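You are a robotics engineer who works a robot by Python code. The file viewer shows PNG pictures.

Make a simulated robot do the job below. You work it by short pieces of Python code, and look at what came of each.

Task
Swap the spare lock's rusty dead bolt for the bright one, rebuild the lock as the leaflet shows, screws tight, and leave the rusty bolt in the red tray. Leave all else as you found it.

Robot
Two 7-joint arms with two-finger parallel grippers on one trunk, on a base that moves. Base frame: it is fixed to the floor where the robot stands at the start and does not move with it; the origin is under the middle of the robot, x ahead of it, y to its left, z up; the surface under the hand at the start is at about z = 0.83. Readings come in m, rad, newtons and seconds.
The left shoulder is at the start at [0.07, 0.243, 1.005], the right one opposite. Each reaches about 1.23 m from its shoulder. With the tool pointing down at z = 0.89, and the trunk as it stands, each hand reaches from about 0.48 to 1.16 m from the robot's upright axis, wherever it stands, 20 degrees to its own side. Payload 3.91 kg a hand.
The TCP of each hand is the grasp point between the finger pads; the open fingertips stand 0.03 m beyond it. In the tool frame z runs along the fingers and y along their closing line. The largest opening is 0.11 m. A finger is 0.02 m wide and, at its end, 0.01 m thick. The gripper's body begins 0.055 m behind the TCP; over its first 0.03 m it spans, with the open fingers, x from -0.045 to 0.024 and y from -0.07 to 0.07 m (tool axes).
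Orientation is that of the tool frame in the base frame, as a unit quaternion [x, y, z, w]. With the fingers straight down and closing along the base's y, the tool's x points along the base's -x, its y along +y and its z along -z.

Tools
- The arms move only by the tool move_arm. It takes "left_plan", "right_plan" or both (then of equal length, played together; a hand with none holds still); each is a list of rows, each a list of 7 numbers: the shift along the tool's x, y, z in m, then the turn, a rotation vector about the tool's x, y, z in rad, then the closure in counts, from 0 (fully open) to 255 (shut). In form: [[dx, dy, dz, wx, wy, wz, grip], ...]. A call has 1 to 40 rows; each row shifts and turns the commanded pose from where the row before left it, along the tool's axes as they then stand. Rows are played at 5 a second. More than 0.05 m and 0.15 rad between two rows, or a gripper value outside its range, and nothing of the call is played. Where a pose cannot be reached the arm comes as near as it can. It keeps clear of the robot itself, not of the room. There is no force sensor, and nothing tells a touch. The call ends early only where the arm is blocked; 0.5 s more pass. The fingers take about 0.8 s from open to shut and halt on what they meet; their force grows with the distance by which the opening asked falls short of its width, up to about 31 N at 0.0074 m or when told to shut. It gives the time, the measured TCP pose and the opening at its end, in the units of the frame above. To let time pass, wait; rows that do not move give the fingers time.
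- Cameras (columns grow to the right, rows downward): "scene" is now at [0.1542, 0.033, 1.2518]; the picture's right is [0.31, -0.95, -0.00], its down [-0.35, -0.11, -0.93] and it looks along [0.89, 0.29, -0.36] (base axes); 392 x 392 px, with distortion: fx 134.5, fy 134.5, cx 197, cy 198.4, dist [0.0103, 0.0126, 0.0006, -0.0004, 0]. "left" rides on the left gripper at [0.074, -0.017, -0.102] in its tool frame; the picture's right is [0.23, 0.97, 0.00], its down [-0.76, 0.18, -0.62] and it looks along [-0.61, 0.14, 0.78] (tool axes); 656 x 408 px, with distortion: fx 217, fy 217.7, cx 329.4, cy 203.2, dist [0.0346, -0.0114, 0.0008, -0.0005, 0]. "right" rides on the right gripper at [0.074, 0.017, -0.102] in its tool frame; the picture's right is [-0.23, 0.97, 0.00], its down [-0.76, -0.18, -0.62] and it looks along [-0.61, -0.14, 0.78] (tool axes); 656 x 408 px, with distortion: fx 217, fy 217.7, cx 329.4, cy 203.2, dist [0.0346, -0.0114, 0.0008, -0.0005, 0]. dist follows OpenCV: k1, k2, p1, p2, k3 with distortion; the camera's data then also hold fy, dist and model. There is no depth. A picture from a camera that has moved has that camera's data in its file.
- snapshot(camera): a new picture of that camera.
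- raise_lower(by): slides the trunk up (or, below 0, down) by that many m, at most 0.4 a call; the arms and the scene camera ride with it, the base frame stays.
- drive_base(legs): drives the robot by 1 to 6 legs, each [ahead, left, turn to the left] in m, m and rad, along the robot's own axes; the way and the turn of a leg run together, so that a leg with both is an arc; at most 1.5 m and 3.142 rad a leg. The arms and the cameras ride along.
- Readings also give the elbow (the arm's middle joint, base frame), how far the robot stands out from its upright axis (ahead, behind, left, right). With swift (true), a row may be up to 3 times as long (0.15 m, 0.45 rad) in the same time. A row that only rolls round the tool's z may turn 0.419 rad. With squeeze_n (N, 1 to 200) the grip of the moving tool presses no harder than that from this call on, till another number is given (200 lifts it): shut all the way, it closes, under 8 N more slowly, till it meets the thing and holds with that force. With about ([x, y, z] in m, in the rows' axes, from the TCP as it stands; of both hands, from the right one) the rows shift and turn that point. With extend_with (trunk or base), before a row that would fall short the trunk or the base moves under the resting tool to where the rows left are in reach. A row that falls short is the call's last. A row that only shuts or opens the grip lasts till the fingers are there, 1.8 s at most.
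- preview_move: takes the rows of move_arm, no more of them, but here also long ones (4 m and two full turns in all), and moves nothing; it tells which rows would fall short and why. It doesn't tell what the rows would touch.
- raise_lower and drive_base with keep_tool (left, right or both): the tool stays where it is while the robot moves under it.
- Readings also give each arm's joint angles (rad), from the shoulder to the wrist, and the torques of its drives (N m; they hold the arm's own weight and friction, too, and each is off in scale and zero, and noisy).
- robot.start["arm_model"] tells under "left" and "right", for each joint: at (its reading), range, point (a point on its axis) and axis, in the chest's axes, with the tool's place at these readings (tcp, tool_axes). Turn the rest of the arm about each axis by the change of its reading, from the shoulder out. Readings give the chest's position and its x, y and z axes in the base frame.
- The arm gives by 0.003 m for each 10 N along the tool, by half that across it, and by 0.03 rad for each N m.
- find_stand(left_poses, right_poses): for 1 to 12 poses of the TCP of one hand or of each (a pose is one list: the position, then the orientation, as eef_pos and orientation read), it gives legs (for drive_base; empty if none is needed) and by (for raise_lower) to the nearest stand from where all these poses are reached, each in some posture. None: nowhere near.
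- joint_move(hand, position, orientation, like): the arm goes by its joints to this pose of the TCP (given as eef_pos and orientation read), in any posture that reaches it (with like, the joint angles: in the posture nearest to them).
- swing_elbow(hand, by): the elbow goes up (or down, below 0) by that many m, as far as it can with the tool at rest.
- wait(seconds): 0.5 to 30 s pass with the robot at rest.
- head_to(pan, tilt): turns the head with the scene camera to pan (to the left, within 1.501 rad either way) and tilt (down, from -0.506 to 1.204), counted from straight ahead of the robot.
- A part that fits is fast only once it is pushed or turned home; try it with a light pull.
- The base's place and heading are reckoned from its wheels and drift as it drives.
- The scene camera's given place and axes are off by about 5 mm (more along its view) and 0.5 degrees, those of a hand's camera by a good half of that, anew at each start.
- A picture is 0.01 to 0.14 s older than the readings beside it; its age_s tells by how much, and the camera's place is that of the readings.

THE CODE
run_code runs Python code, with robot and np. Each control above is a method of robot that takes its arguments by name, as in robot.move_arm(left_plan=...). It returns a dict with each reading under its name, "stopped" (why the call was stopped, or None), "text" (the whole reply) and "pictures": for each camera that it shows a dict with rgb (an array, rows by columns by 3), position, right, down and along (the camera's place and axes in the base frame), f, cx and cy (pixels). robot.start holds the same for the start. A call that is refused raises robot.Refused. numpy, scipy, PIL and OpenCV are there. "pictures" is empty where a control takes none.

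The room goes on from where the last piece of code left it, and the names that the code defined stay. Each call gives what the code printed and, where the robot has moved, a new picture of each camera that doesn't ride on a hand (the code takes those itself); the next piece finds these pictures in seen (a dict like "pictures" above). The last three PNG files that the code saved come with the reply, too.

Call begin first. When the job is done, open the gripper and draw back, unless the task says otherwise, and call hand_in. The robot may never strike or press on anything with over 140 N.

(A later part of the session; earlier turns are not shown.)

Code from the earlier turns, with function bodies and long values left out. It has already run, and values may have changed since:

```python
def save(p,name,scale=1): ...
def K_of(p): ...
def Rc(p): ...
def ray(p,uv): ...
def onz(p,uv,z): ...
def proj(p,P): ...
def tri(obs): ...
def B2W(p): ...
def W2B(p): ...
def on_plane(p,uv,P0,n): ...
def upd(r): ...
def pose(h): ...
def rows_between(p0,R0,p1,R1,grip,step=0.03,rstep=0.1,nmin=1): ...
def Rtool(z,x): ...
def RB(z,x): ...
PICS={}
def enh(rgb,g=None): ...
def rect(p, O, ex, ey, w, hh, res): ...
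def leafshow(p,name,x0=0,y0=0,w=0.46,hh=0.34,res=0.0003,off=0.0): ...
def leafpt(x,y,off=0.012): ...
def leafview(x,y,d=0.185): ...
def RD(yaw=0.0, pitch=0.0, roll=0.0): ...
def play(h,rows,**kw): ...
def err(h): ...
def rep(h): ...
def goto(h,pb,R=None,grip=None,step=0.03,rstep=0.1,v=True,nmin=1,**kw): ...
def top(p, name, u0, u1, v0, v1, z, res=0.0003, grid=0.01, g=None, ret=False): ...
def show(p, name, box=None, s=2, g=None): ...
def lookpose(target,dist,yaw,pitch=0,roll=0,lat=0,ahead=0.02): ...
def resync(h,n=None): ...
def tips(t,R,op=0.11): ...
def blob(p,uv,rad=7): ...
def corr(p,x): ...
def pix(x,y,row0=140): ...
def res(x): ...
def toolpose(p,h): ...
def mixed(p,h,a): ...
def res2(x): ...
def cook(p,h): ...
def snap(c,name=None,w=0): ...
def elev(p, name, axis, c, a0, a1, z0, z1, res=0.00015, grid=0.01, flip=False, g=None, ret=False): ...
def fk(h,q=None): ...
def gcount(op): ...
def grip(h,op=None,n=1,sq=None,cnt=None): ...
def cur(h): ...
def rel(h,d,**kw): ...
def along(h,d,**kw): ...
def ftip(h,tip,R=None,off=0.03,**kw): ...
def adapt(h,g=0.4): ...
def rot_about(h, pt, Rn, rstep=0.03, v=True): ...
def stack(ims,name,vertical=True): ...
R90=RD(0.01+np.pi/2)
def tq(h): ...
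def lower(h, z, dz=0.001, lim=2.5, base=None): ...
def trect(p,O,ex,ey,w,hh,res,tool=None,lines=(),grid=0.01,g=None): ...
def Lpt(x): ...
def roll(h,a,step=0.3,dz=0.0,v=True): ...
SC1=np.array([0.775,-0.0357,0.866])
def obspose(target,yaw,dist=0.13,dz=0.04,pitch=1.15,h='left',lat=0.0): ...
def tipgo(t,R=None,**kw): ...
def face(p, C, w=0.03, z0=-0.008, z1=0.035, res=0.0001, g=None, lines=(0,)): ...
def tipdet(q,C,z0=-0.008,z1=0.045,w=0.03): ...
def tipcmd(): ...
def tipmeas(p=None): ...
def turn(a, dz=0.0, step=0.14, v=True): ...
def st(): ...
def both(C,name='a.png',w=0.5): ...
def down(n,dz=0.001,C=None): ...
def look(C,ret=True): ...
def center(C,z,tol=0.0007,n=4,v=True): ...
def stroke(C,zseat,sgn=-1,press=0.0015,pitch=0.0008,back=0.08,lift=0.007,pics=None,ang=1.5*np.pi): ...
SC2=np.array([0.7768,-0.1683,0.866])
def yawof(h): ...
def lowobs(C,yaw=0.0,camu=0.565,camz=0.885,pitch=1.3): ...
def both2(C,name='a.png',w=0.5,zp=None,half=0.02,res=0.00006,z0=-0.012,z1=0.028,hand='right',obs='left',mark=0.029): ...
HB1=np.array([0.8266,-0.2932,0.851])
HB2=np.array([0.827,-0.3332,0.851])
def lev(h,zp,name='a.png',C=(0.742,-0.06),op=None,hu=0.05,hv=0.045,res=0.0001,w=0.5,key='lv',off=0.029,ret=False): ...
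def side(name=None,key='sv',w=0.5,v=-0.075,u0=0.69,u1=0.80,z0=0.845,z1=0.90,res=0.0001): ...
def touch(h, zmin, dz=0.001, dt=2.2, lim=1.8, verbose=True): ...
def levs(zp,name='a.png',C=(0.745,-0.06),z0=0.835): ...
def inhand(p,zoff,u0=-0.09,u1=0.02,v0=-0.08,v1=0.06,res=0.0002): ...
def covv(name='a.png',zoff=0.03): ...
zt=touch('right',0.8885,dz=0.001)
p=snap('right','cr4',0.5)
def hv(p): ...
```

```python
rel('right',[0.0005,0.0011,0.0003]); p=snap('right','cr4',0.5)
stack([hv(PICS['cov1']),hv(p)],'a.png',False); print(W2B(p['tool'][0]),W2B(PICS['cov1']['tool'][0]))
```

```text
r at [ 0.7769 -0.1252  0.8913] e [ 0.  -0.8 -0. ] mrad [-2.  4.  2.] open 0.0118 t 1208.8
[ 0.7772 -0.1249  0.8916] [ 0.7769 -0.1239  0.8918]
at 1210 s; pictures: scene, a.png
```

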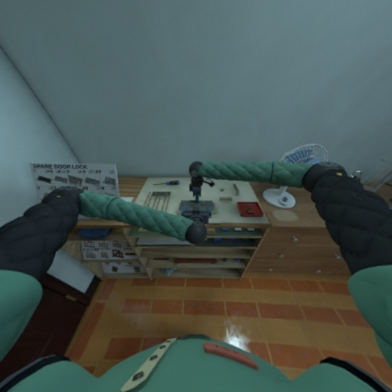

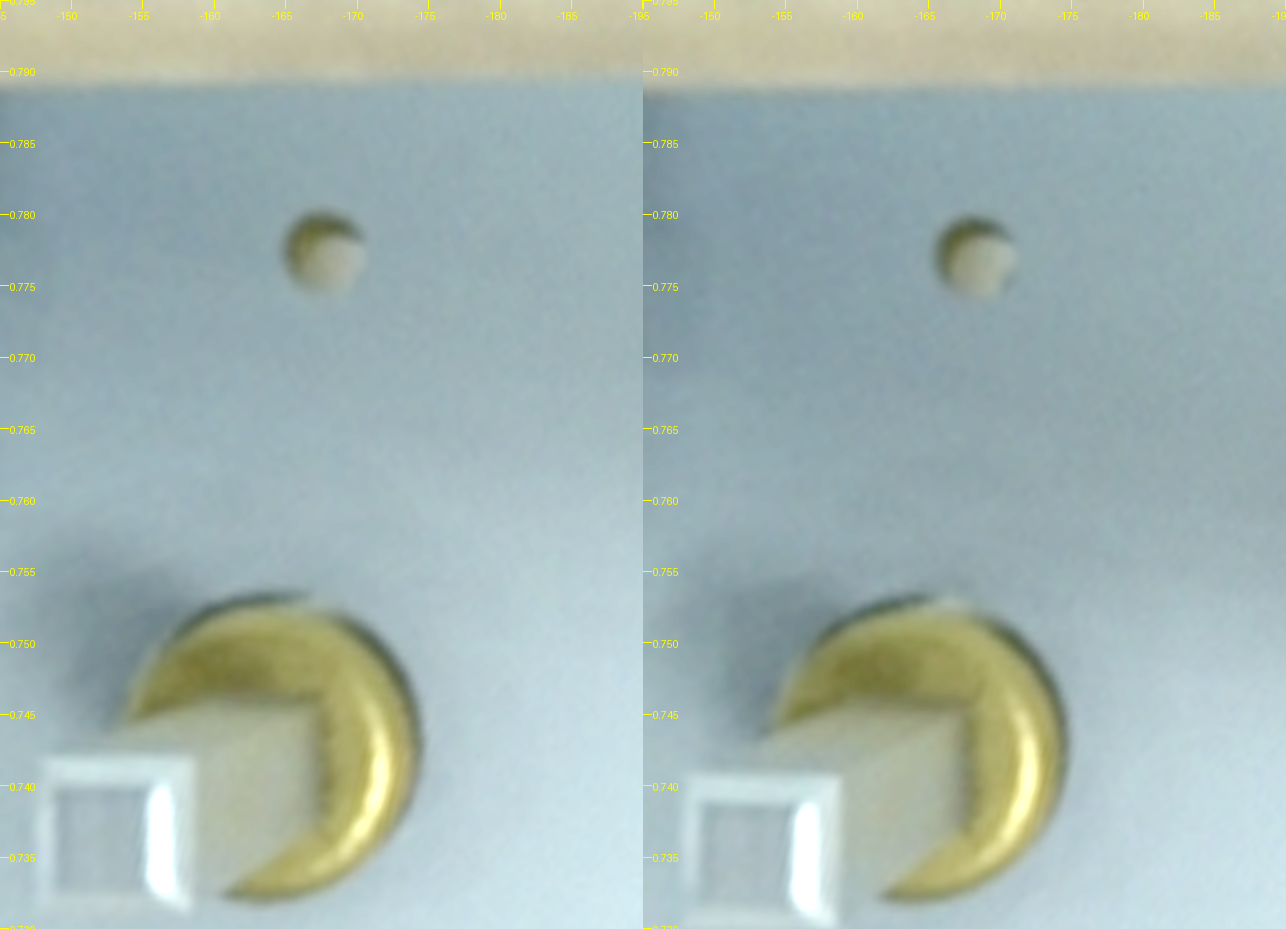

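```python
rel('right',[0,0,-0.0005],v=False); grip('right',0.021); rel('right',[0,0,0.015],step=0.004); rel('right',[0,0,0.03]); adapt('right')
p=snap('right','cr5',0.5)
ims=[]
goto('right',[0.7925,-0.1,0.936],R90); goto('right',[0.7925,-0.100,0.905],R90); p2=snap('right','hole2',0.5); print(W2B(p2['position']))
goto('right',[0.7925,-0.1,0.925],R90); goto('right',[0.791,0.033,0.925],R90); goto('right',[0.791,0.033,0.90],R90); p1=snap('right','hole1',0.5); print(W2B(p1['position']))
goto('right',[0.791,0.033,0.95],R90)
def hv2(p,C): return top(p,None,C[0]-0.016,C[0]+0.016,C[1]-0.016,C[1]+0.016,0.862,0.00005,0.005,g=0.6,ret=True)
stack([hv2(p1,SC1),hv2(p2,SC2)],'a.png',False)
```

```text
r at [ 0.7773 -0.125   0.8909] e [ 0.4 -0.6  0.1] mrad [1. 4. 1.] open 0.0218 t 1210.6
r at [ 0.777  -0.1247  0.906 ] e [ 0.1 -0.3  0.2] mrad [1. 4. 1.] open 0.0218 t 1211.7
r at [ 0.7762 -0.125   0.936 ] e [-0.8 -0.6  0.2] mrad [-0.  5.  2.] open 0.0218 t 1212.5
r at [ 0.793  -0.0993  0.9328] e [ 0.5  0.7 -3.2] mrad [-2. -1.  1.] open 0.0218 t 1213.7
r at [ 0.7928 -0.0996  0.9027] e [ 0.3  0.4 -2.3] mrad [-2. -1.  1.] open 0.0218 t 1214.6
[ 0.776  -0.1732  1.01  ]
r at [ 0.7929 -0.0991  0.9242] e [ 0.4  0.9 -0.8] mrad [-2. -1.  1.] open 0.0218 t 1215.7
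r at [0.7907 0.0347 0.9247] e [-0.3  1.7 -0.3] mrad [-2. -1.  1.] open 0.0218 t 1217.3
r at [0.7902 0.0334 0.9008] e [-0.8  0.4  0.8] mrad [-2. -1.  1.] open 0.0218 t 1218.1
[ 0.7737 -0.0393  1.0073]
r at [0.7916 0.033  0.953 ] e [ 0.6 -0.   3. ] mrad [-0. -3.  1.] open 0.0218 t 1219.4
at 1219 s; pictures: scene, a.png
```

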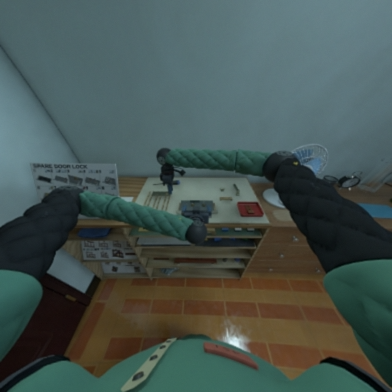

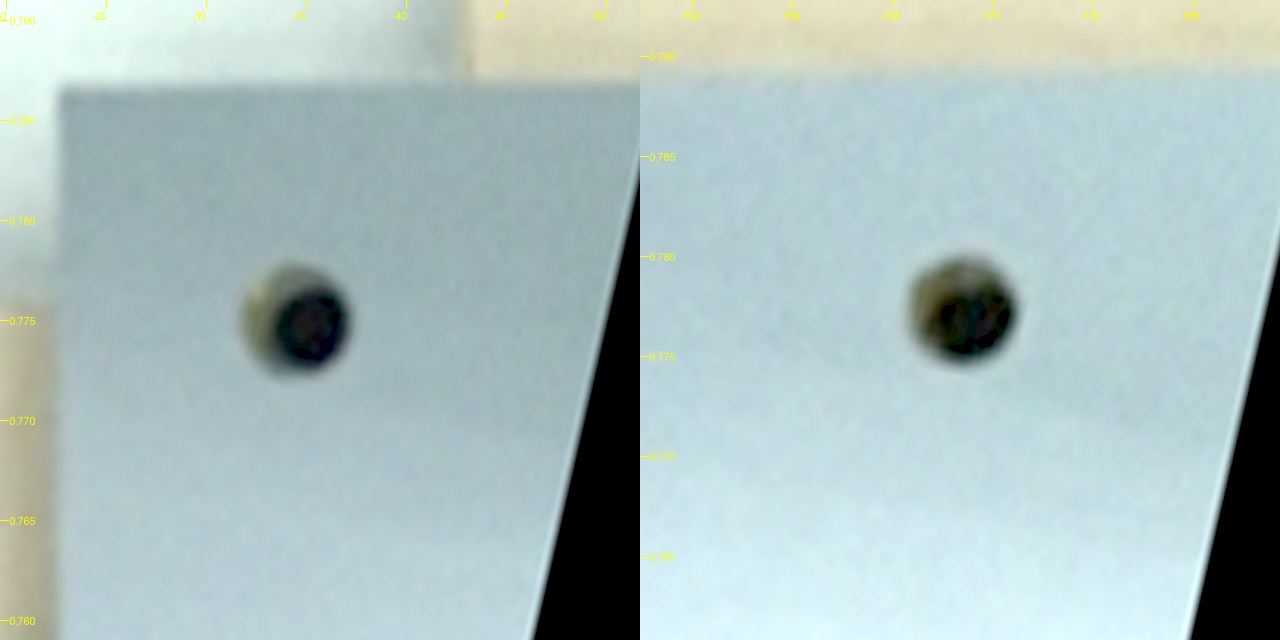

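```python
print(HB1,HB2,SC1,SC2)
P,R=lowobs(np.array(HB1)+[0,-0.02,0],camu=0.575,camz=0.885); print(P)
goto('right',[0.80,-0.1,0.98],R90); goto('right',[HB1[0],HB1[1],0.97],R90,grip=gcount(0.02)); 
goto('left',[0.635,P[1],0.94],R); goto('left',P,R); adapt('left')
goto('right',[HB1[0],HB1[1],0.90],R90); adapt('right'); goto('right',[HB1[0],HB1[1],0.891],R90,step=0.003)
both2(np.array([HB1[0],HB1[1],0.851]),'a.png',zp=0.8553)
```

```text
[ 0.8266 -0.2932  0.851 ] [ 0.827  -0.3332  0.851 ] [ 0.775  -0.0357  0.866 ] [ 0.7768 -0.1683  0.866 ]
[ 0.6945 -0.3128  0.928 ]
r at [ 0.799  -0.0993  0.9787] e [-1.   0.7 -1.3] mrad [ 1. -2.  1.] open 0.0218 t 1221.0
r at [ 0.8251 -0.2945  0.9713] e [-1.5 -1.3  1.3] mrad [-0. -0.  1.] open 0.0204 t 1223.4
l at [ 0.6362 -0.3141  0.9396] e [ 1.2 -1.2 -0.4] mrad [ 0.  0. -2.] open 0.11 t 1226.0
l at [ 0.6959 -0.3129  0.9286] e [ 1.4 -0.1  0.6] mrad [ 2.  0. -1.] open 0.11 t 1227.1
r at [ 0.8286 -0.2936  0.9006] e [ 2.  -0.4  0.6] mrad [0. 0. 1.] open 0.0204 t 1228.0
r at [ 0.8264 -0.2922  0.8906] e [-0.2  1.  -0.4] mrad [-0. -0.  1.] open 0.0204 t 1229.3
fingertip centre [ 0.8257 -0.2917  0.8613] obs right [ 0.1383 -0.9904  0.    ]
at 1230 s; pictures: scene, a.png
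```

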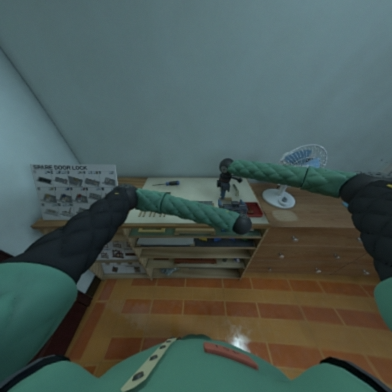

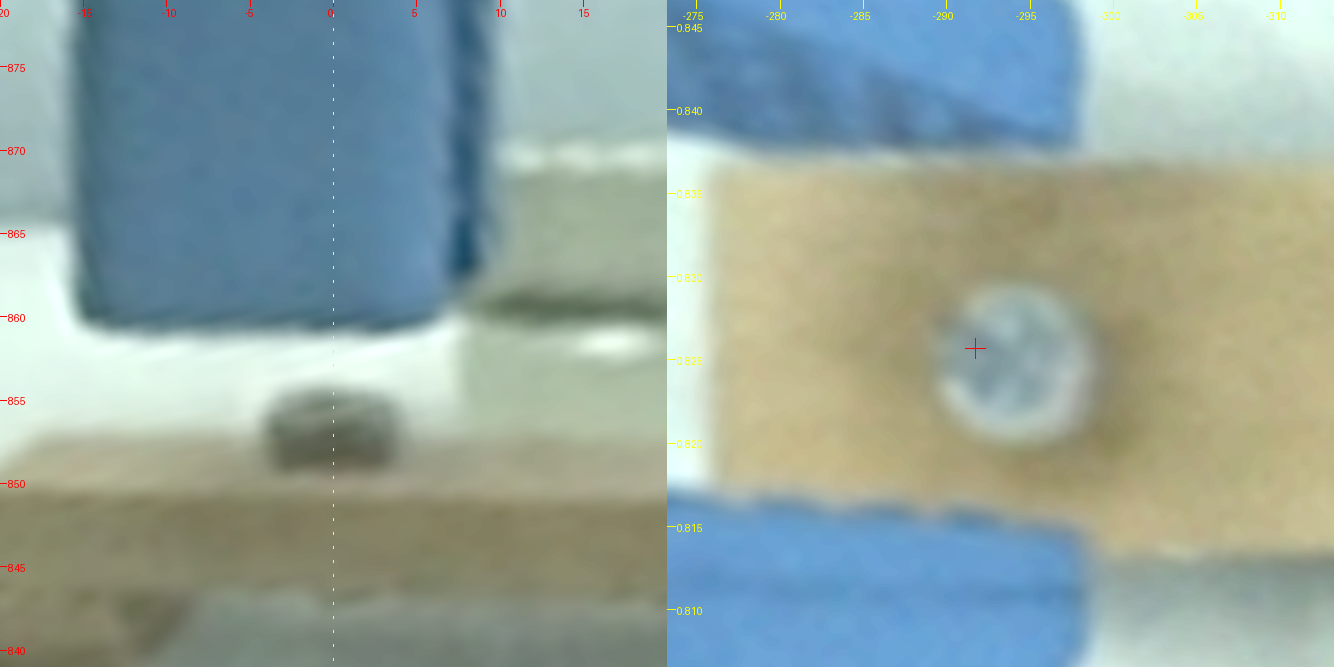

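```python
rel('right',[-0.0009,0,-0.006],step=0.003); zt=touch('right',0.877,dz=0.001); print(zt)
both2(np.array([HB1[0],HB1[1],0.851]),'a.png',zp=0.8553)
```

```text
r at [ 0.8254 -0.293   0.8835] e [-0.3  0.2 -1.5] mrad [-0. -0.  1.] open 0.0204 t 1230.6
  cmd 0.8840 meas 0.8836  dT 0.8 1.9 de 1.1
  cmd 0.8830 meas 0.8822  dT 0.5 -0.2 de 0.7
  cmd 0.8820 meas 0.8820  dT -0.8 0.1 de 1.0
  cmd 0.8810 meas 0.8809  dT 1.6 1.5 de 0.8
  cmd 0.8800 meas 0.8809  dT 3.9 3.3 de 1.6
0.8818354166666665
fingertip centre [ 0.8248 -0.2916  0.8521] obs right [ 0.1386 -0.9903  0.    ]
at 1234 s; pictures: scene, a.png
```

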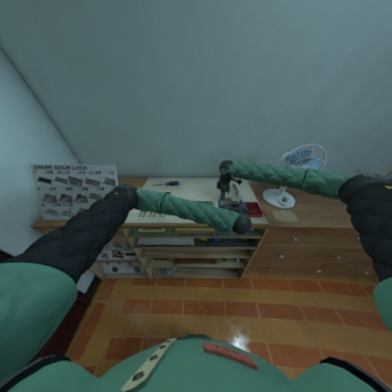

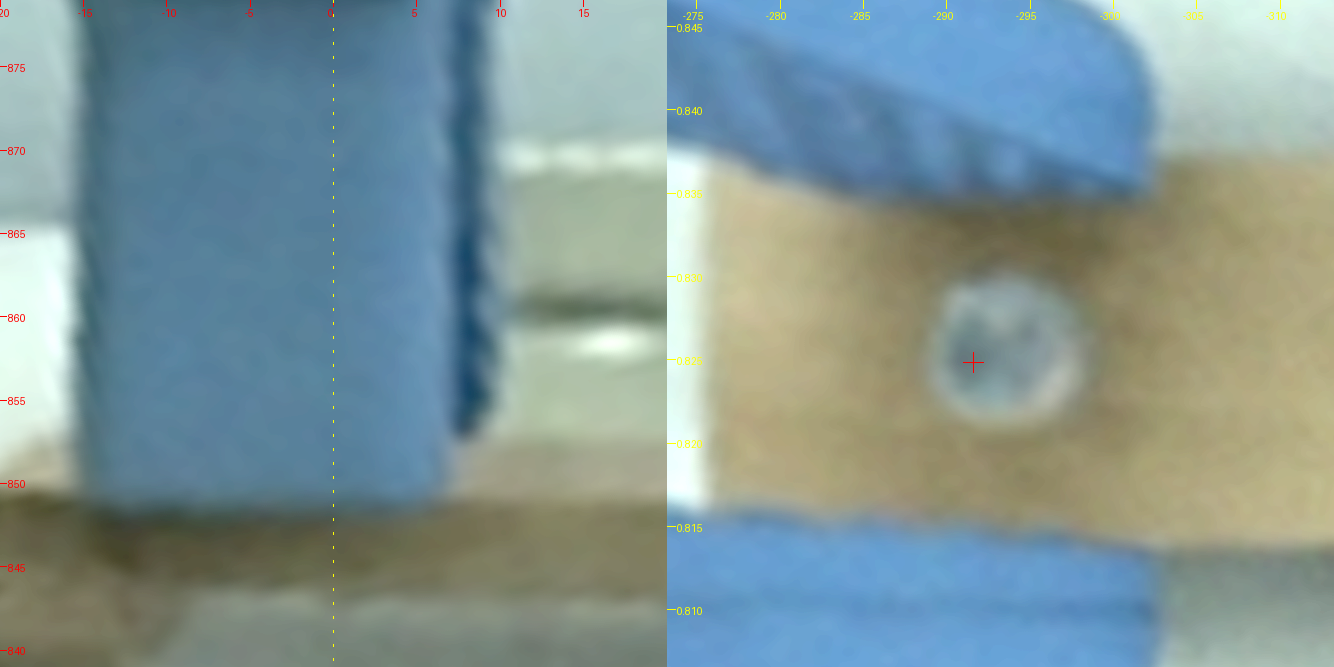

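```python
rel('right',[0.0005,0,0.0017]); grip('right',cnt=255,sq=15); rel('right',[0,0,0.012],step=0.002)
both2(np.array([HB1[0],HB1[1],0.857]),'a.png',zp=0.8553+0.012)
```

```text
r at [ 0.8252 -0.2912  0.8809] e [-1.   2.  -0.8] mrad [-0. -0.  1.] open 0.0204 t 1234.2
r at [ 0.8252 -0.2926  0.8827] e [-1.   0.6  1. ] mrad [ 4. -2.  1.] open 0.0081 t 1235.7
r at [ 0.8262 -0.2936  0.8946] e [ 0.  -0.4  0.9] mrad [ 4. -5.  1.] open 0.0076 t 1237.5
fingertip centre [ 0.8254 -0.2914  0.866 ] obs right [ 0.1384 -0.9904  0.    ]
at 1238 s; pictures: scene, a.png
```

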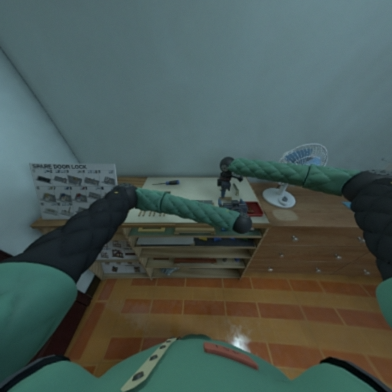

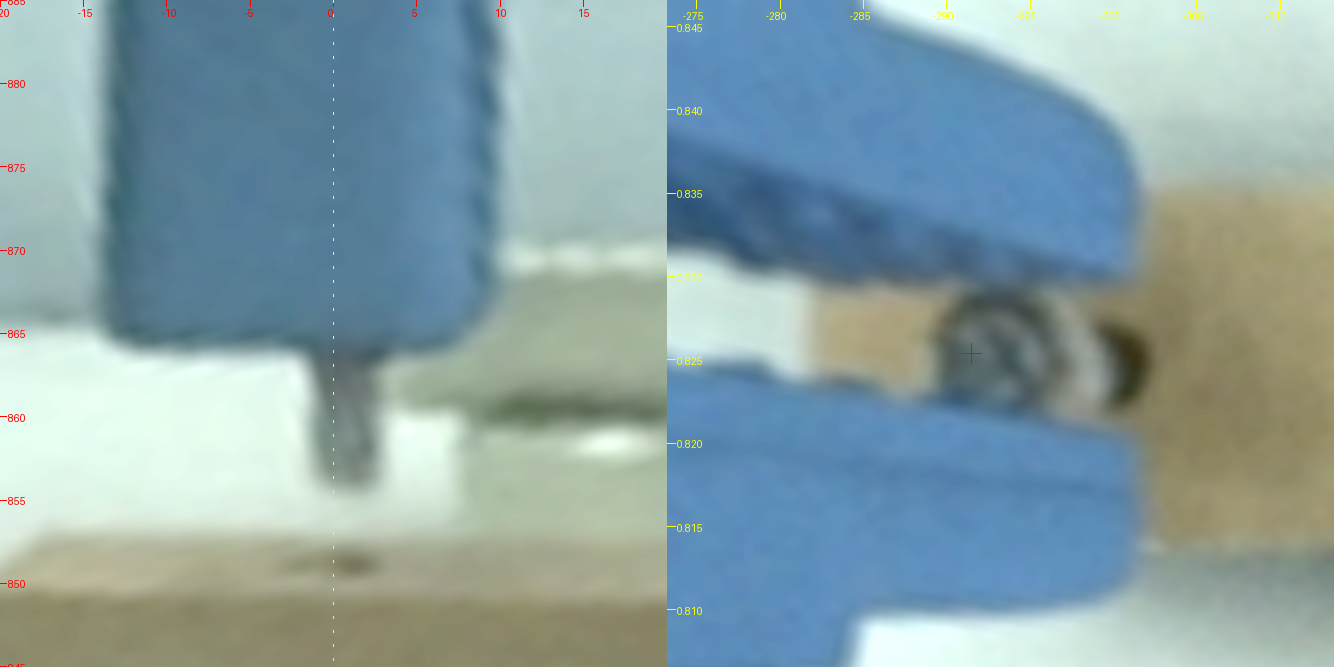

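```python
rel('right',[0,0,0.06],step=0.015)
P,R=lowobs(SC1); print(P)
rel('left',[-0.03,0,0.01]); goto('left',P+[-0.03,0,0.01],R); goto('left',P,R); adapt('left')
goto('right',[0.80,-0.0325,0.955],R90,step=0.02); goto('right',[0.775,-0.0325,0.92],R90,step=0.01); adapt('right'); goto('right',[0.775,-0.0325,0.906],R90,step=0.003)
both2(np.array([SC1[0],SC1[1],0.862]),'a.png',zp=0.862)
```

```text
r at [ 0.8245 -0.2934  0.9538] e [-1.7 -0.2  0.1] mrad [ 7. -2.  1.] open 0.0076 t 1239.2
[ 0.6845 -0.0353  0.928 ]
l at [ 0.665 -0.312  0.939] e [-0.1  0.8  0.7] mrad [ 1. -1. -0.] open 0.11 t 1240.0
l at [ 0.6579 -0.0338  0.9368] e [ 3.4  1.5 -1.2] mrad [ 0.  0. -2.] open 0.11 t 1243.0
l at [ 0.6878 -0.0348  0.925 ] e [ 3.3  0.5 -3. ] mrad [ 0.  0. -5.] open 0.11 t 1244.6
r at [ 0.7973 -0.0331  0.9552] e [-2.7 -0.6  0.2] mrad [ 2. -3.  1.] open 0.0076 t 1248.6
r at [ 0.7737 -0.0321  0.9203] e [-1.3  0.4  0.3] mrad [ 4. -5. -2.] open 0.0076 t 1250.0
r at [ 0.7743 -0.0335  0.9072] e [-0.7 -1.   1.2] mrad [ 2. -3.  1.] open 0.0076 t 1251.3
fingertip centre [ 0.7746 -0.0328  0.8778] obs right [ 0.0645 -0.9979  0.    ]
at 1252 s; pictures: scene, a.png
```

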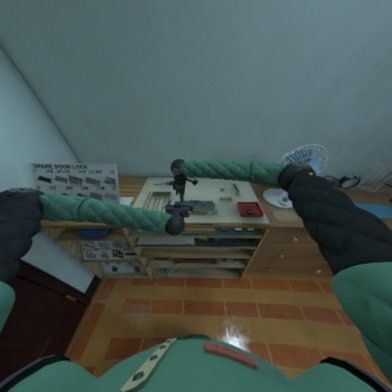

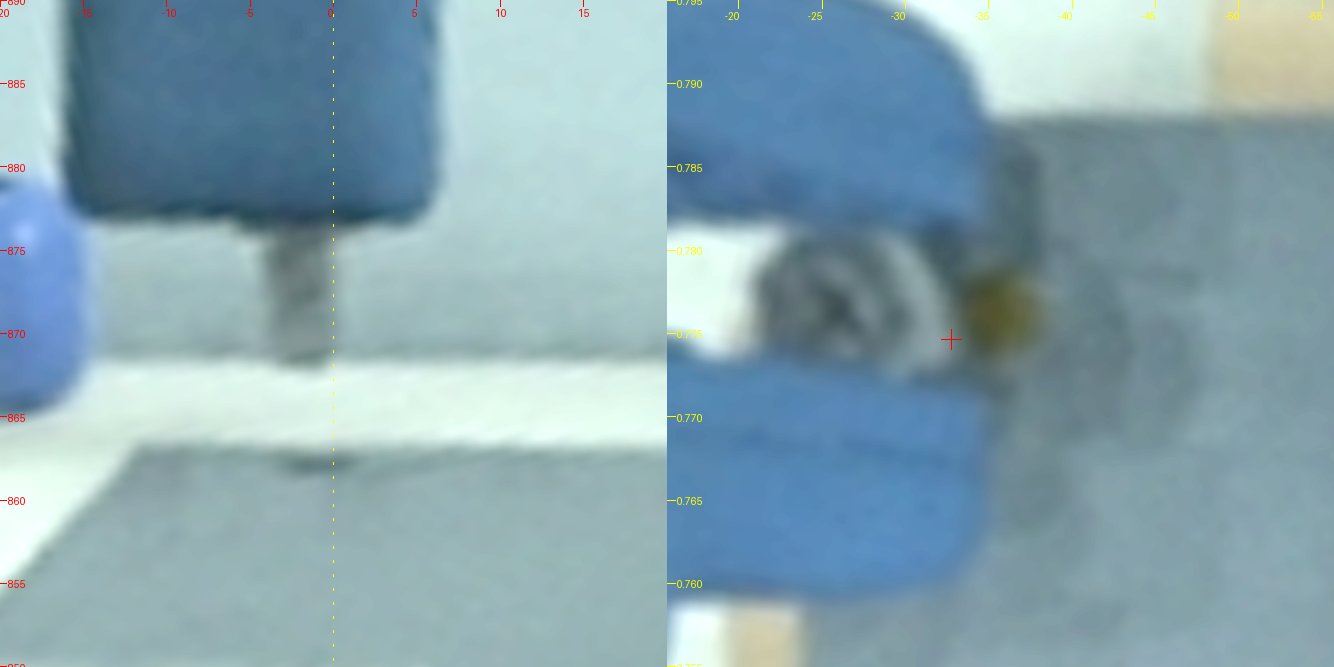

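```python
rel('right',[0.0015,-0.0009,-0.0045],step=0.002)
both2(np.array([SC1[0],SC1[1],0.862]),'a.png',zp=0.862); print(W2B(PICS['oR']['position']))
```

```text
r at [ 0.7773 -0.0334  0.9008] e [ 0.8 -0.  -0.7] mrad [ 2. -3.  1.] open 0.0076 t 1252.7
fingertip centre [ 0.777  -0.0333  0.8723] obs right [ 0.0645 -0.9979  0.    ]
[ 0.7607 -0.1067  1.0081]
at 1253 s; pictures: scene, a.png
```

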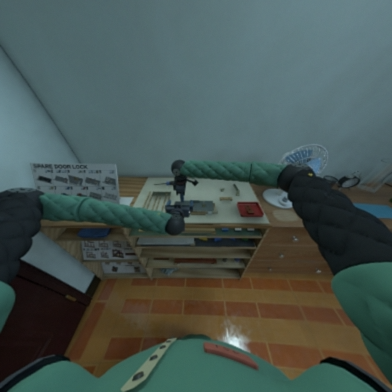

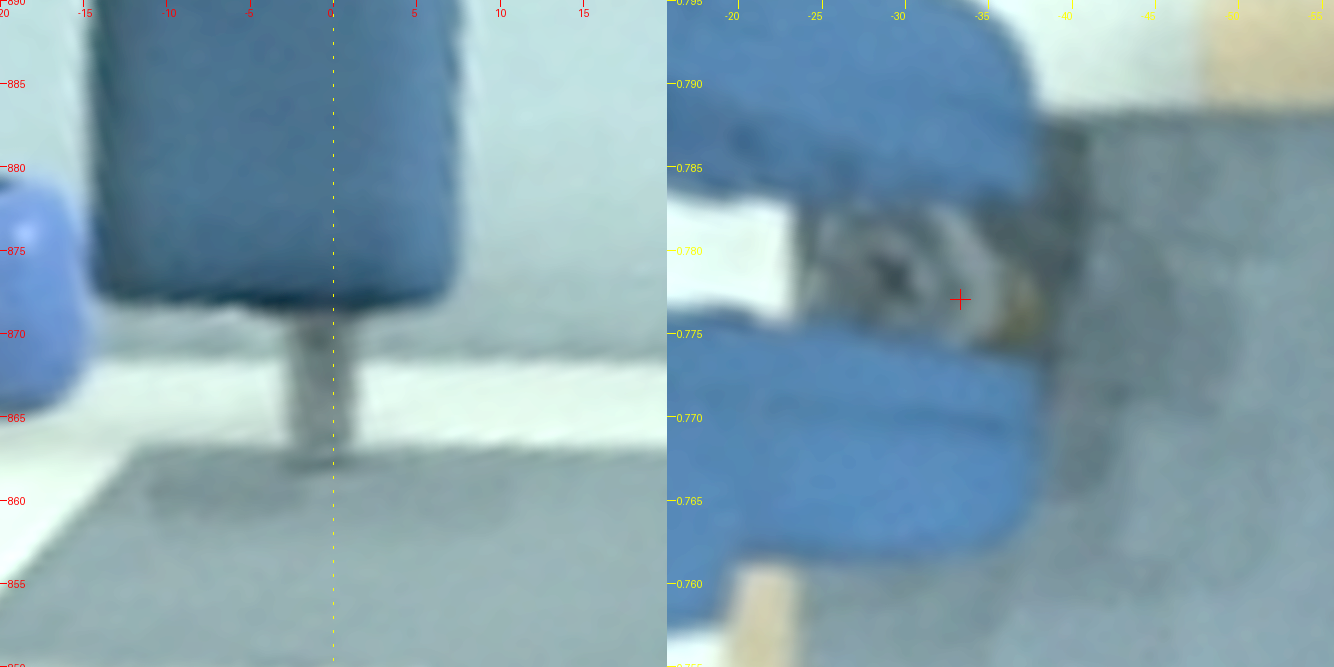

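```python
rel('right',[-0.0005,0,0],v=False); zt=touch('right',0.8935,dz=0.001,dt=1.6); print(zt)
both2(np.array([SC1[0],SC1[1],0.862]),'a.png',zp=0.862)
```

```text
cmd 0.9005 meas 0.8991  dT 0.5 0.2 de -0.8
  cmd 0.8995 meas 0.8986  dT 0.1 -2.5 de -0.3
  cmd 0.8985 meas 0.8986  dT -0.2 -1.8 de 1.1
  cmd 0.8975 meas 0.8981  dT -2.0 0.2 de 1.6
  cmd 0.8965 meas 0.8968  dT 0.6 -0.0 de 1.0
  cmd 0.8955 meas 0.8968  dT 1.0 -2.2 de 1.7
  cmd 0.8945 meas 0.8968  dT 2.1 -2.0 de 2.6
  cmd 0.8935 meas 0.8968  dT 1.6 2.7 de 3.4
0.8946889880952381
fingertip centre [ 0.7753 -0.0317  0.8678] obs right [ 0.0646 -0.9979  0.    ]
at 1259 s; pictures: scene, a.png
```

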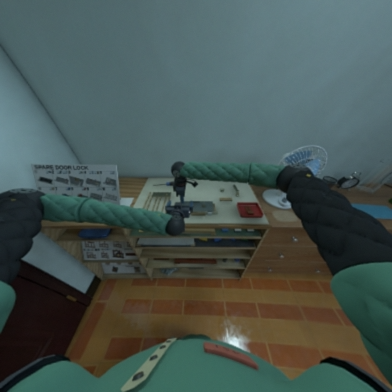

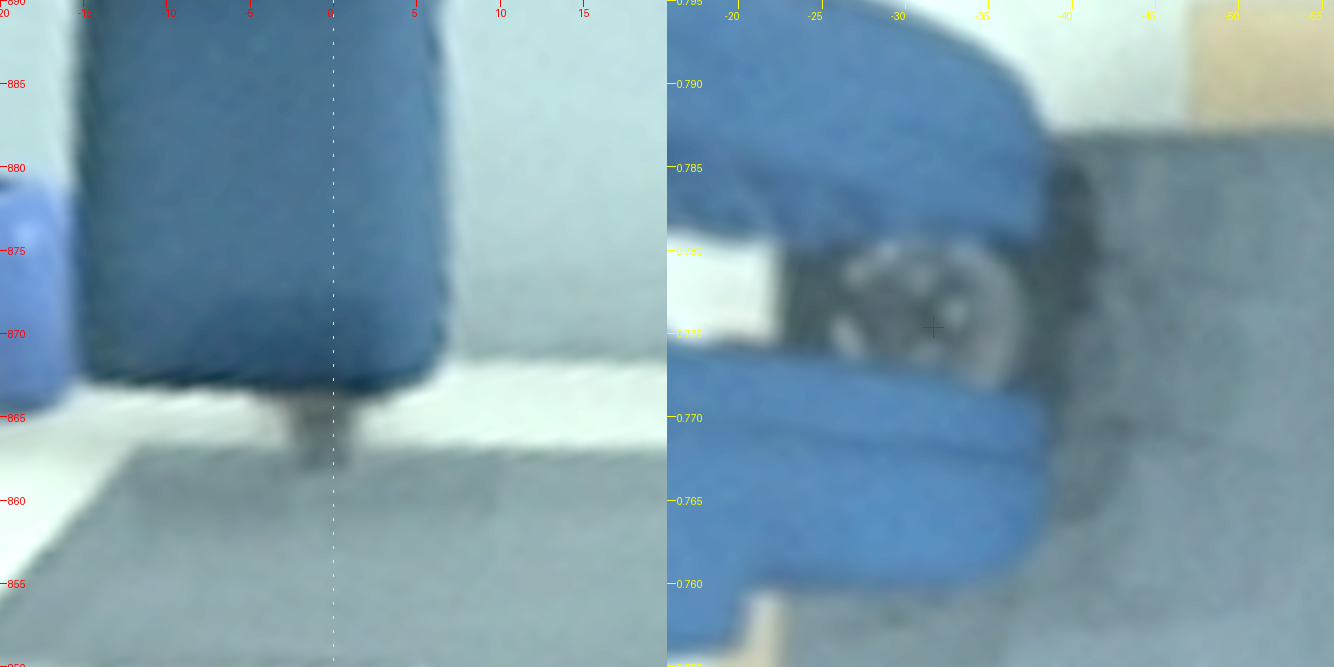

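```python
rel('right',[0,0,0.002]); grip('right',0.018); rel('right',[0,0,0.012],step=0.003)
both2(np.array([SC1[0],SC1[1],0.862]),'a.png',zp=0.870)
```

```text
r at [ 0.7748 -0.0316  0.8967] e [-1.2  1.8  1.2] mrad [-1.  2.  1.] open 0.0074 t 1259.5
r at [ 0.7768 -0.0329  0.8947] e [ 0.8  0.5 -0.8] mrad [-2.  3.  1.] open 0.0186 t 1260.3
r at [ 0.7769 -0.0318  0.906 ] e [ 0.9  1.6 -1.5] mrad [-2.  3.  1.] open 0.0186 t 1261.5
fingertip centre [ 0.7762 -0.0316  0.8783] obs right [ 0.0647 -0.9979  0.    ]
at 1262 s; pictures: scene, a.png
```

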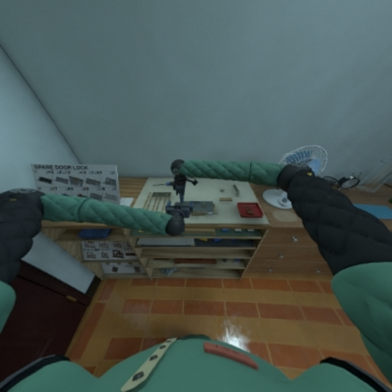

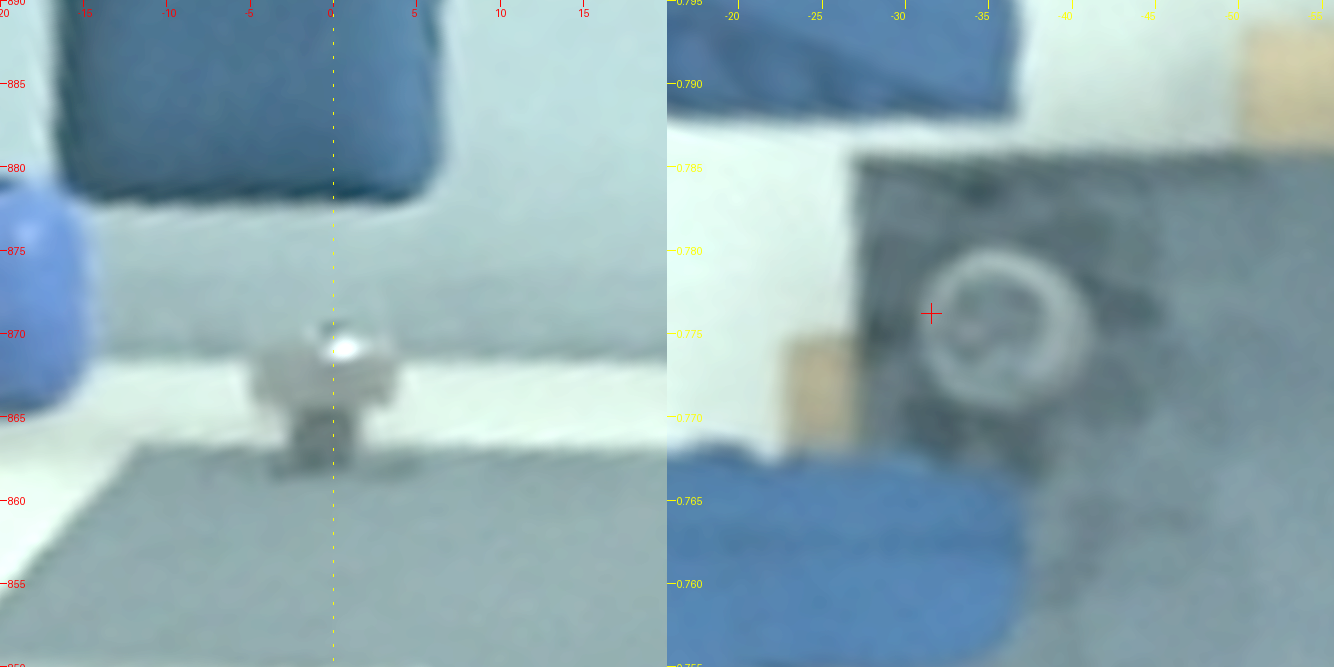

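```python
rel('right',[0,0,0.06],step=0.015)
P,R=lowobs(np.array(HB2)+[0,0.0,0],camu=0.575,camz=0.885); print(P)
goto('right',[HB2[0],HB2[1]+0.002,0.97],R90,grip=gcount(0.02)); 
rel('left',[-0.035,0,0.01]); goto('left',[0.65,P[1],0.94],R); goto('left',P,R); adapt('left')
goto('right',[HB2[0],HB2[1]+0.002,0.90],R90); adapt('right'); goto('right',[HB2[0],HB2[1]+0.002,0.891],R90,step=0.003)
both2(np.array([HB2[0],HB2[1],0.851]),'a.png',zp=0.8553)
```

```text
r at [ 0.7745 -0.034   0.9674] e [-1.5 -0.6 -0.1] mrad [-1.  2.  1.] open 0.0186 t 1263.2
[ 0.6945 -0.3328  0.928 ]
r at [ 0.8312 -0.3314  0.9719] e [ 4.2 -0.2  1.9] mrad [-2.  3.  1.] open 0.0195 t 1266.3
l at [ 0.6499 -0.0353  0.9379] e [-0.9 -0.2  1.1] mrad [ 0.  0. -0.] open 0.11 t 1267.2
l at [ 0.6499 -0.3313  0.9419] e [-0.1  1.6  1.9] mrad [ 2.  0. -1.] open 0.11 t 1270.2
l at [ 0.6937 -0.3339  0.9309] e [-0.8 -1.1  2.9] mrad [ 2.  0. -1.] open 0.11 t 1271.7
r at [ 0.8298 -0.3318  0.9008] e [ 2.8 -0.6  0.8] mrad [-0. -3.  1.] open 0.0195 t 1273.4
r at [ 0.8271 -0.3306  0.8913] e [0.1 0.6 0.3] mrad [-0. -3.  1.] open 0.0195 t 1274.5
fingertip centre [ 0.8273 -0.3303  0.8627] obs right [ 0.0628 -0.998   0.    ]
at 1275 s; pictures: scene, a.png
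```

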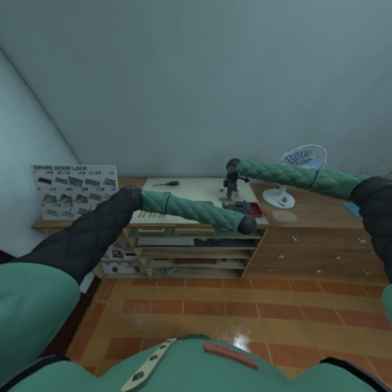

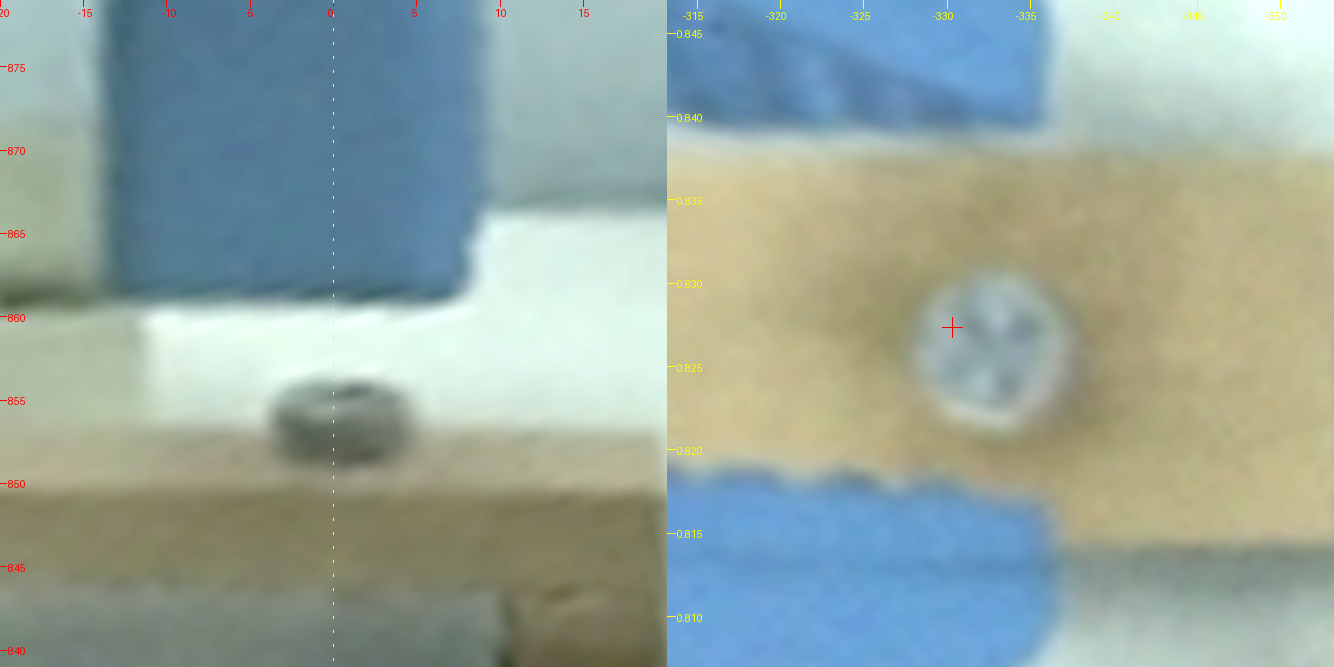

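```python
rel('right',[-0.0013,0,-0.006],step=0.003); zt=touch('right',0.877,dz=0.001); print(zt)
both2(np.array([HB2[0],HB2[1],0.851]),'a.png',zp=0.8553)
```

```text
r at [ 0.8273 -0.3301  0.8838] e [ 1.6  1.1 -1.2] mrad [-0. -3.  1.] open 0.0195 t 1275.9
  cmd 0.8840 meas 0.8857  dT -0.6 -0.5 de 2.9
  cmd 0.8830 meas 0.8833  dT -2.5 -0.5 de 1.5
  cmd 0.8820 meas 0.8817  dT 0.7 1.7 de -0.5
  cmd 0.8810 meas 0.8809  dT 0.4 0.4 de -0.4
  cmd 0.8800 meas 0.8809  dT 1.5 2.1 de 0.8
  cmd 0.8790 meas 0.8809  dT 3.0 5.0 de 1.8
0.8811852083333334
fingertip centre [ 0.8245 -0.3302  0.8521] obs right [ 0.0627 -0.998   0.    ]
at 1280 s; pictures: scene, a.png
```

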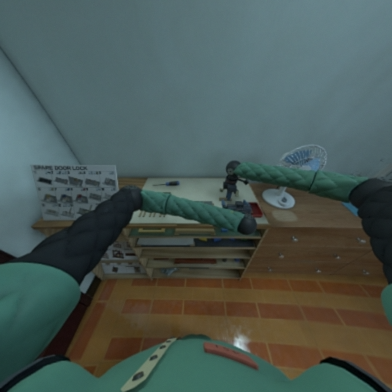

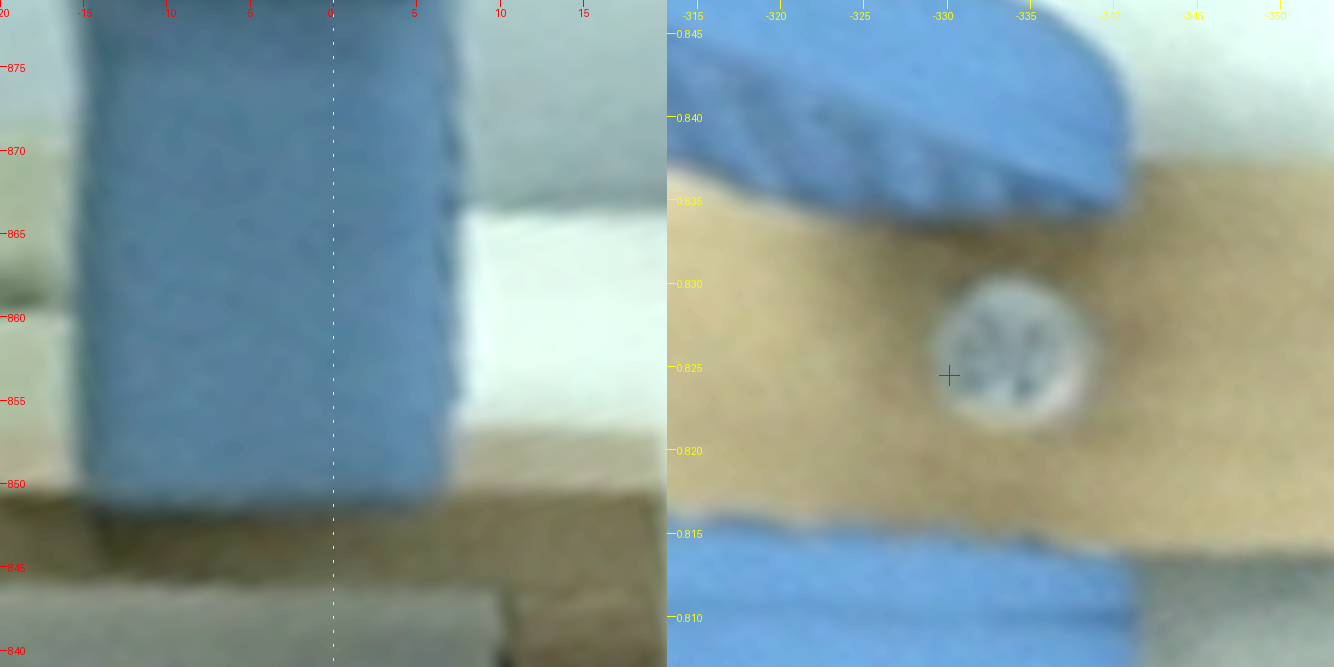

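```python
rel('right',[0.0007,0,0.0027]); grip('right',cnt=255,sq=15); rel('right',[0,0,0.012],step=0.002)
both2(np.array([HB2[0],HB2[1],0.857]),'a.png',zp=0.8553+0.012)
```

```text
r at [ 0.827  -0.3294  0.8803] e [ 0.6  1.8 -1.4] mrad [ 1. -2.  1.] open 0.0195 t 1280.2
r at [ 0.826  -0.33    0.8811] e [-0.4  1.2 -0.6] mrad [4. 1. 1.] open 0.0074 t 1281.6
r at [ 0.8273 -0.3298  0.8944] e [0.9 1.4 0.7] mrad [4. 1. 1.] open 0.0076 t 1283.5
fingertip centre [ 0.8264 -0.3298  0.8655] obs right [ 0.0627 -0.998   0.    ]
at 1284 s; pictures: scene, a.png
```

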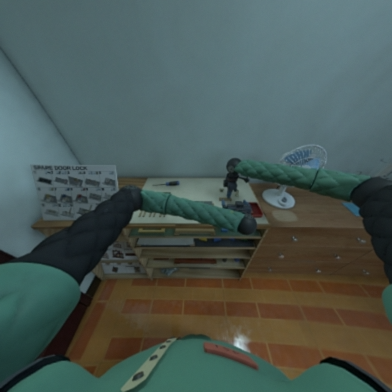

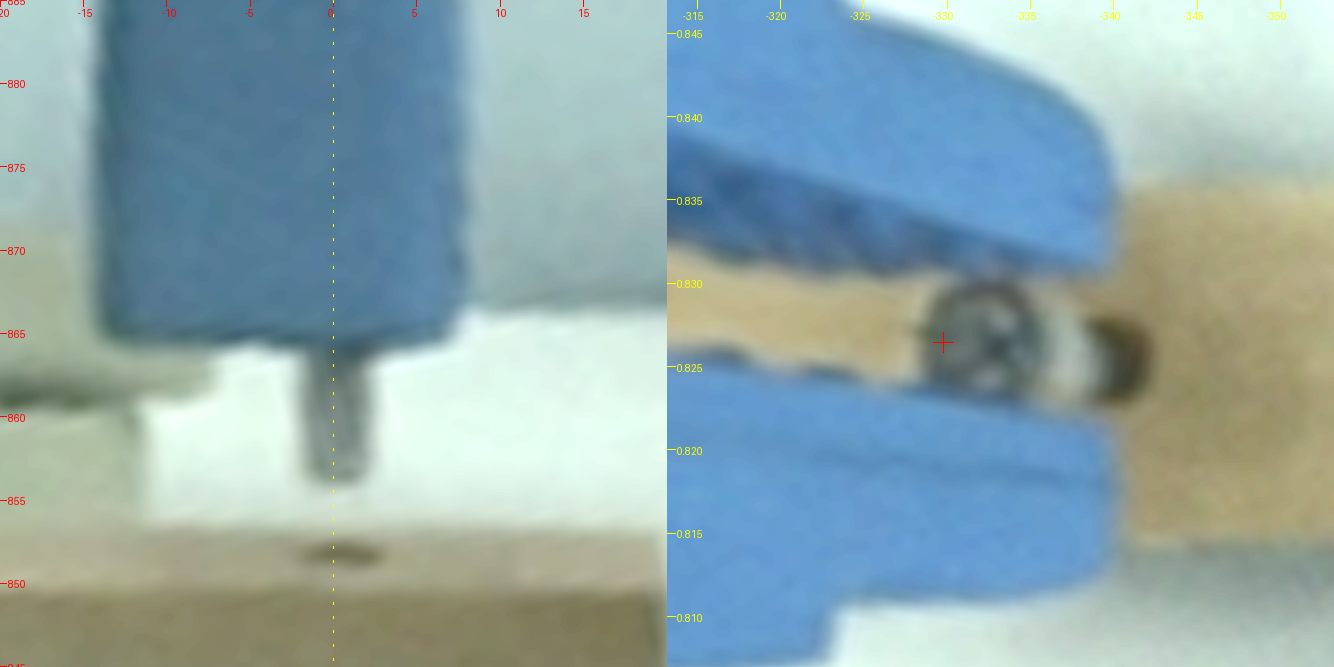

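```python
rel('right',[0,0,0.06],step=0.015)
P,R=lowobs(SC2,yaw=0.35,camu=0.565,camz=0.887); print(P)
rel('left',[-0.03,0,0.01]); goto('left',P+[-0.03,-0.01,0.01],R); goto('left',P,R); adapt('left')
goto('right',[0.785,-0.1652,0.955],R90,step=0.02); goto('right',[0.7772,-0.1652,0.93],R90,step=0.01); adapt('right'); goto('right',[0.7772,-0.1652,0.906],R90,step=0.004)
both2(np.array([SC2[0],SC2[1],0.862]),'a.png',zp=0.862); print(W2B(PICS['oR']['position']))
```

```text
r at [ 0.8281 -0.3296  0.952 ] e [ 1.7  1.6 -1.7] mrad [4. 1. 1.] open 0.0076 t 1285.4
[ 0.6771 -0.2043  0.93  ]
l at [ 0.6637 -0.3322  0.9401] e [-0.5  1.1  0.9] mrad [-0.  2. -2.] open 0.11 t 1286.2
l at [ 0.6457 -0.2124  0.9437] e [-1.5  1.9  3.7] mrad [-5.  2. -4.] open 0.11 t 1288.0
l at [ 0.6752 -0.2047  0.9296] e [-1.9 -0.5 -0.4] mrad [-5.  1. -1.] open 0.11 t 1288.8
r at [ 0.7847 -0.1629  0.9541] e [-0.3  2.3 -0.9] mrad [4. 1. 4.] open 0.0076 t 1291.6
r at [ 0.7776 -0.1639  0.9308] e [0.4 1.3 0.8] mrad [4. 1. 1.] open 0.0076 t 1292.8
r at [ 0.7757 -0.163   0.9046] e [-1.5  2.2 -1.4] mrad [4. 1. 1.] open 0.0076 t 1294.8
fingertip centre [ 0.7757 -0.1636  0.8757] obs right [ 0.4032 -0.9151  0.    ]
[ 0.7601 -0.2369  1.0116]
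at 1295 s; pictures: scene, a.png
```

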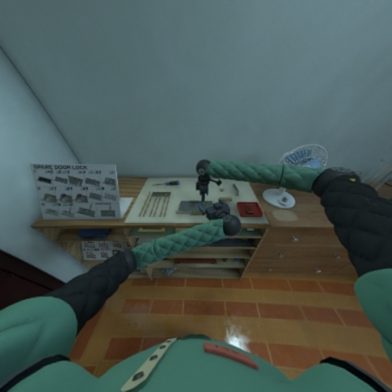

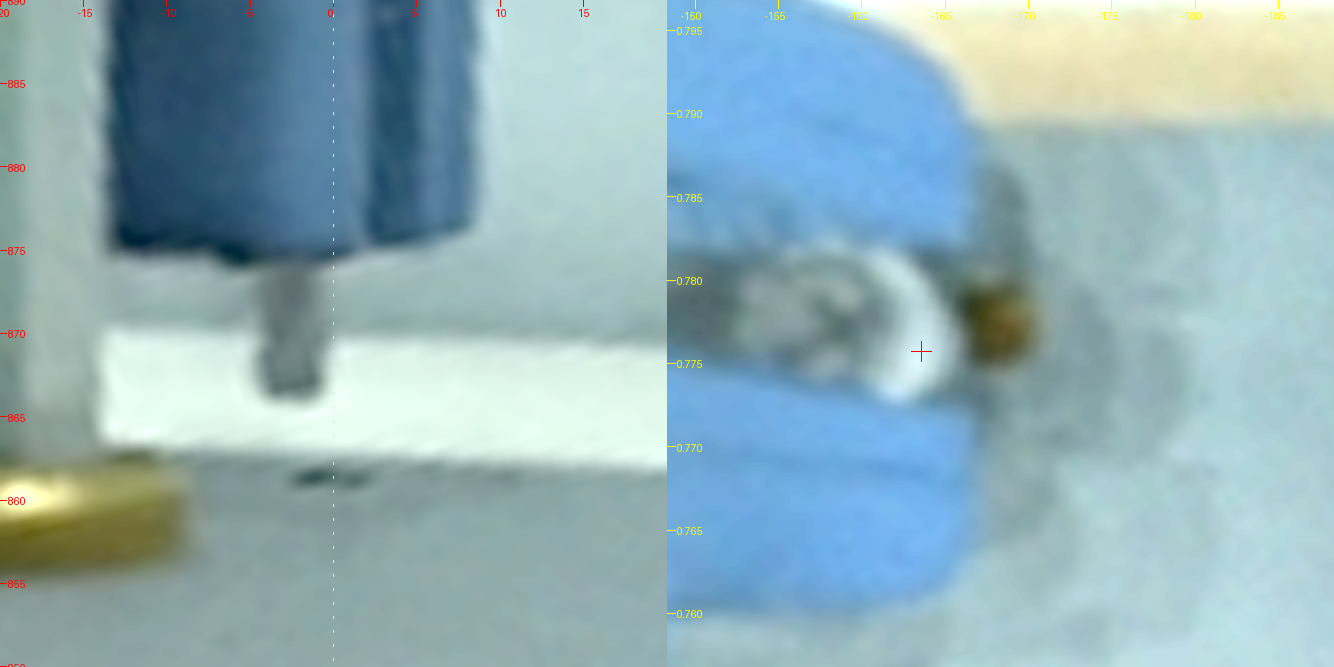

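```python
rel('right',[0.0011,-0.0015,-0.0028],step=0.002)
both2(np.array([SC2[0],SC2[1],0.862]),'a.png',zp=0.862); print(W2B(PICS['oR']['position']))
```

```text
r at [ 0.7776 -0.1656  0.9024] e [-0.7  1.1 -0.8] mrad [4. 1. 1.] open 0.0076 t 1295.9
fingertip centre [ 0.7765 -0.1657  0.8738] obs right [ 0.4034 -0.915   0.    ]
[ 0.7609 -0.2391  1.0097]
at 1296 s; pictures: scene, a.png
```

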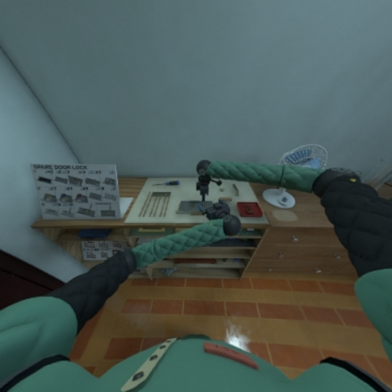

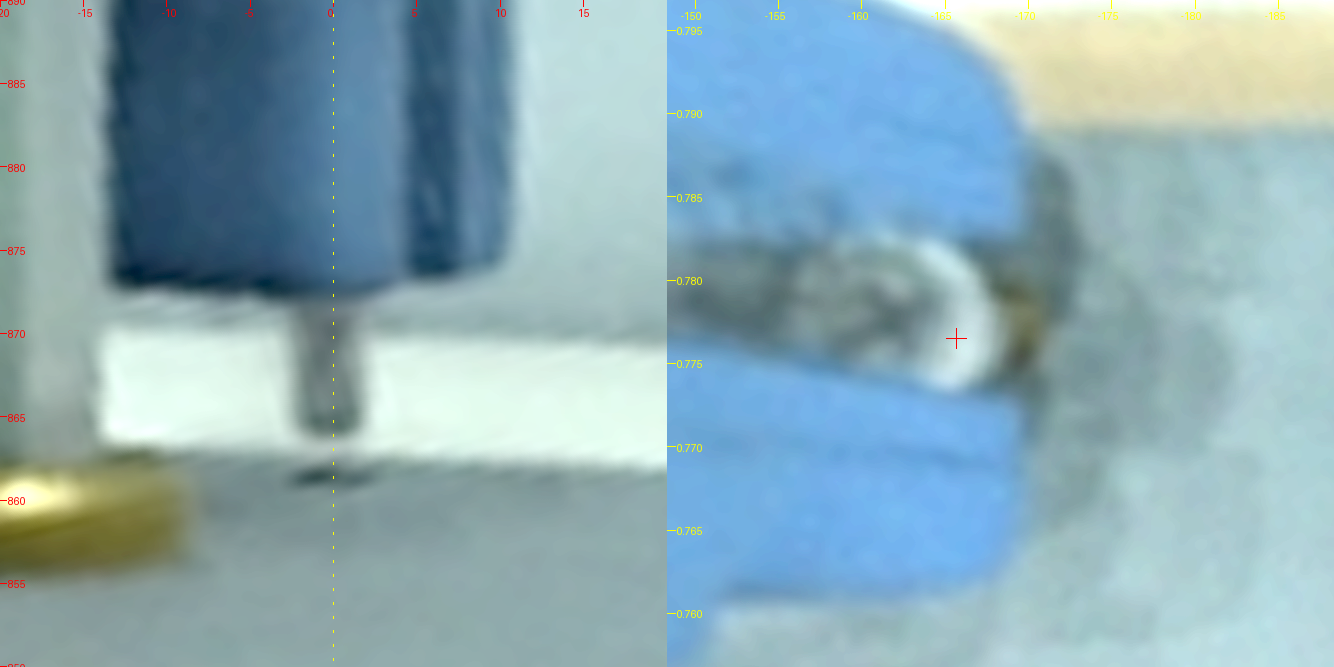

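```python
rel('right',[0.0002,0,-0.0015],v=False); zt=touch('right',0.8935,dz=0.001,dt=1.6); print(zt)
both2(np.array([SC2[0],SC2[1],0.862]),'a.png',zp=0.862)
```

```text
cmd 0.9007 meas 0.9001  dT 1.4 -0.2 de 0.5
  cmd 0.8997 meas 0.9000  dT 1.7 1.9 de 1.4
0.9006468749999996
fingertip centre [ 0.7777 -0.1663  0.8706] obs right [ 0.403  -0.9152  0.    ]
at 1299 s; pictures: scene, a.png
```

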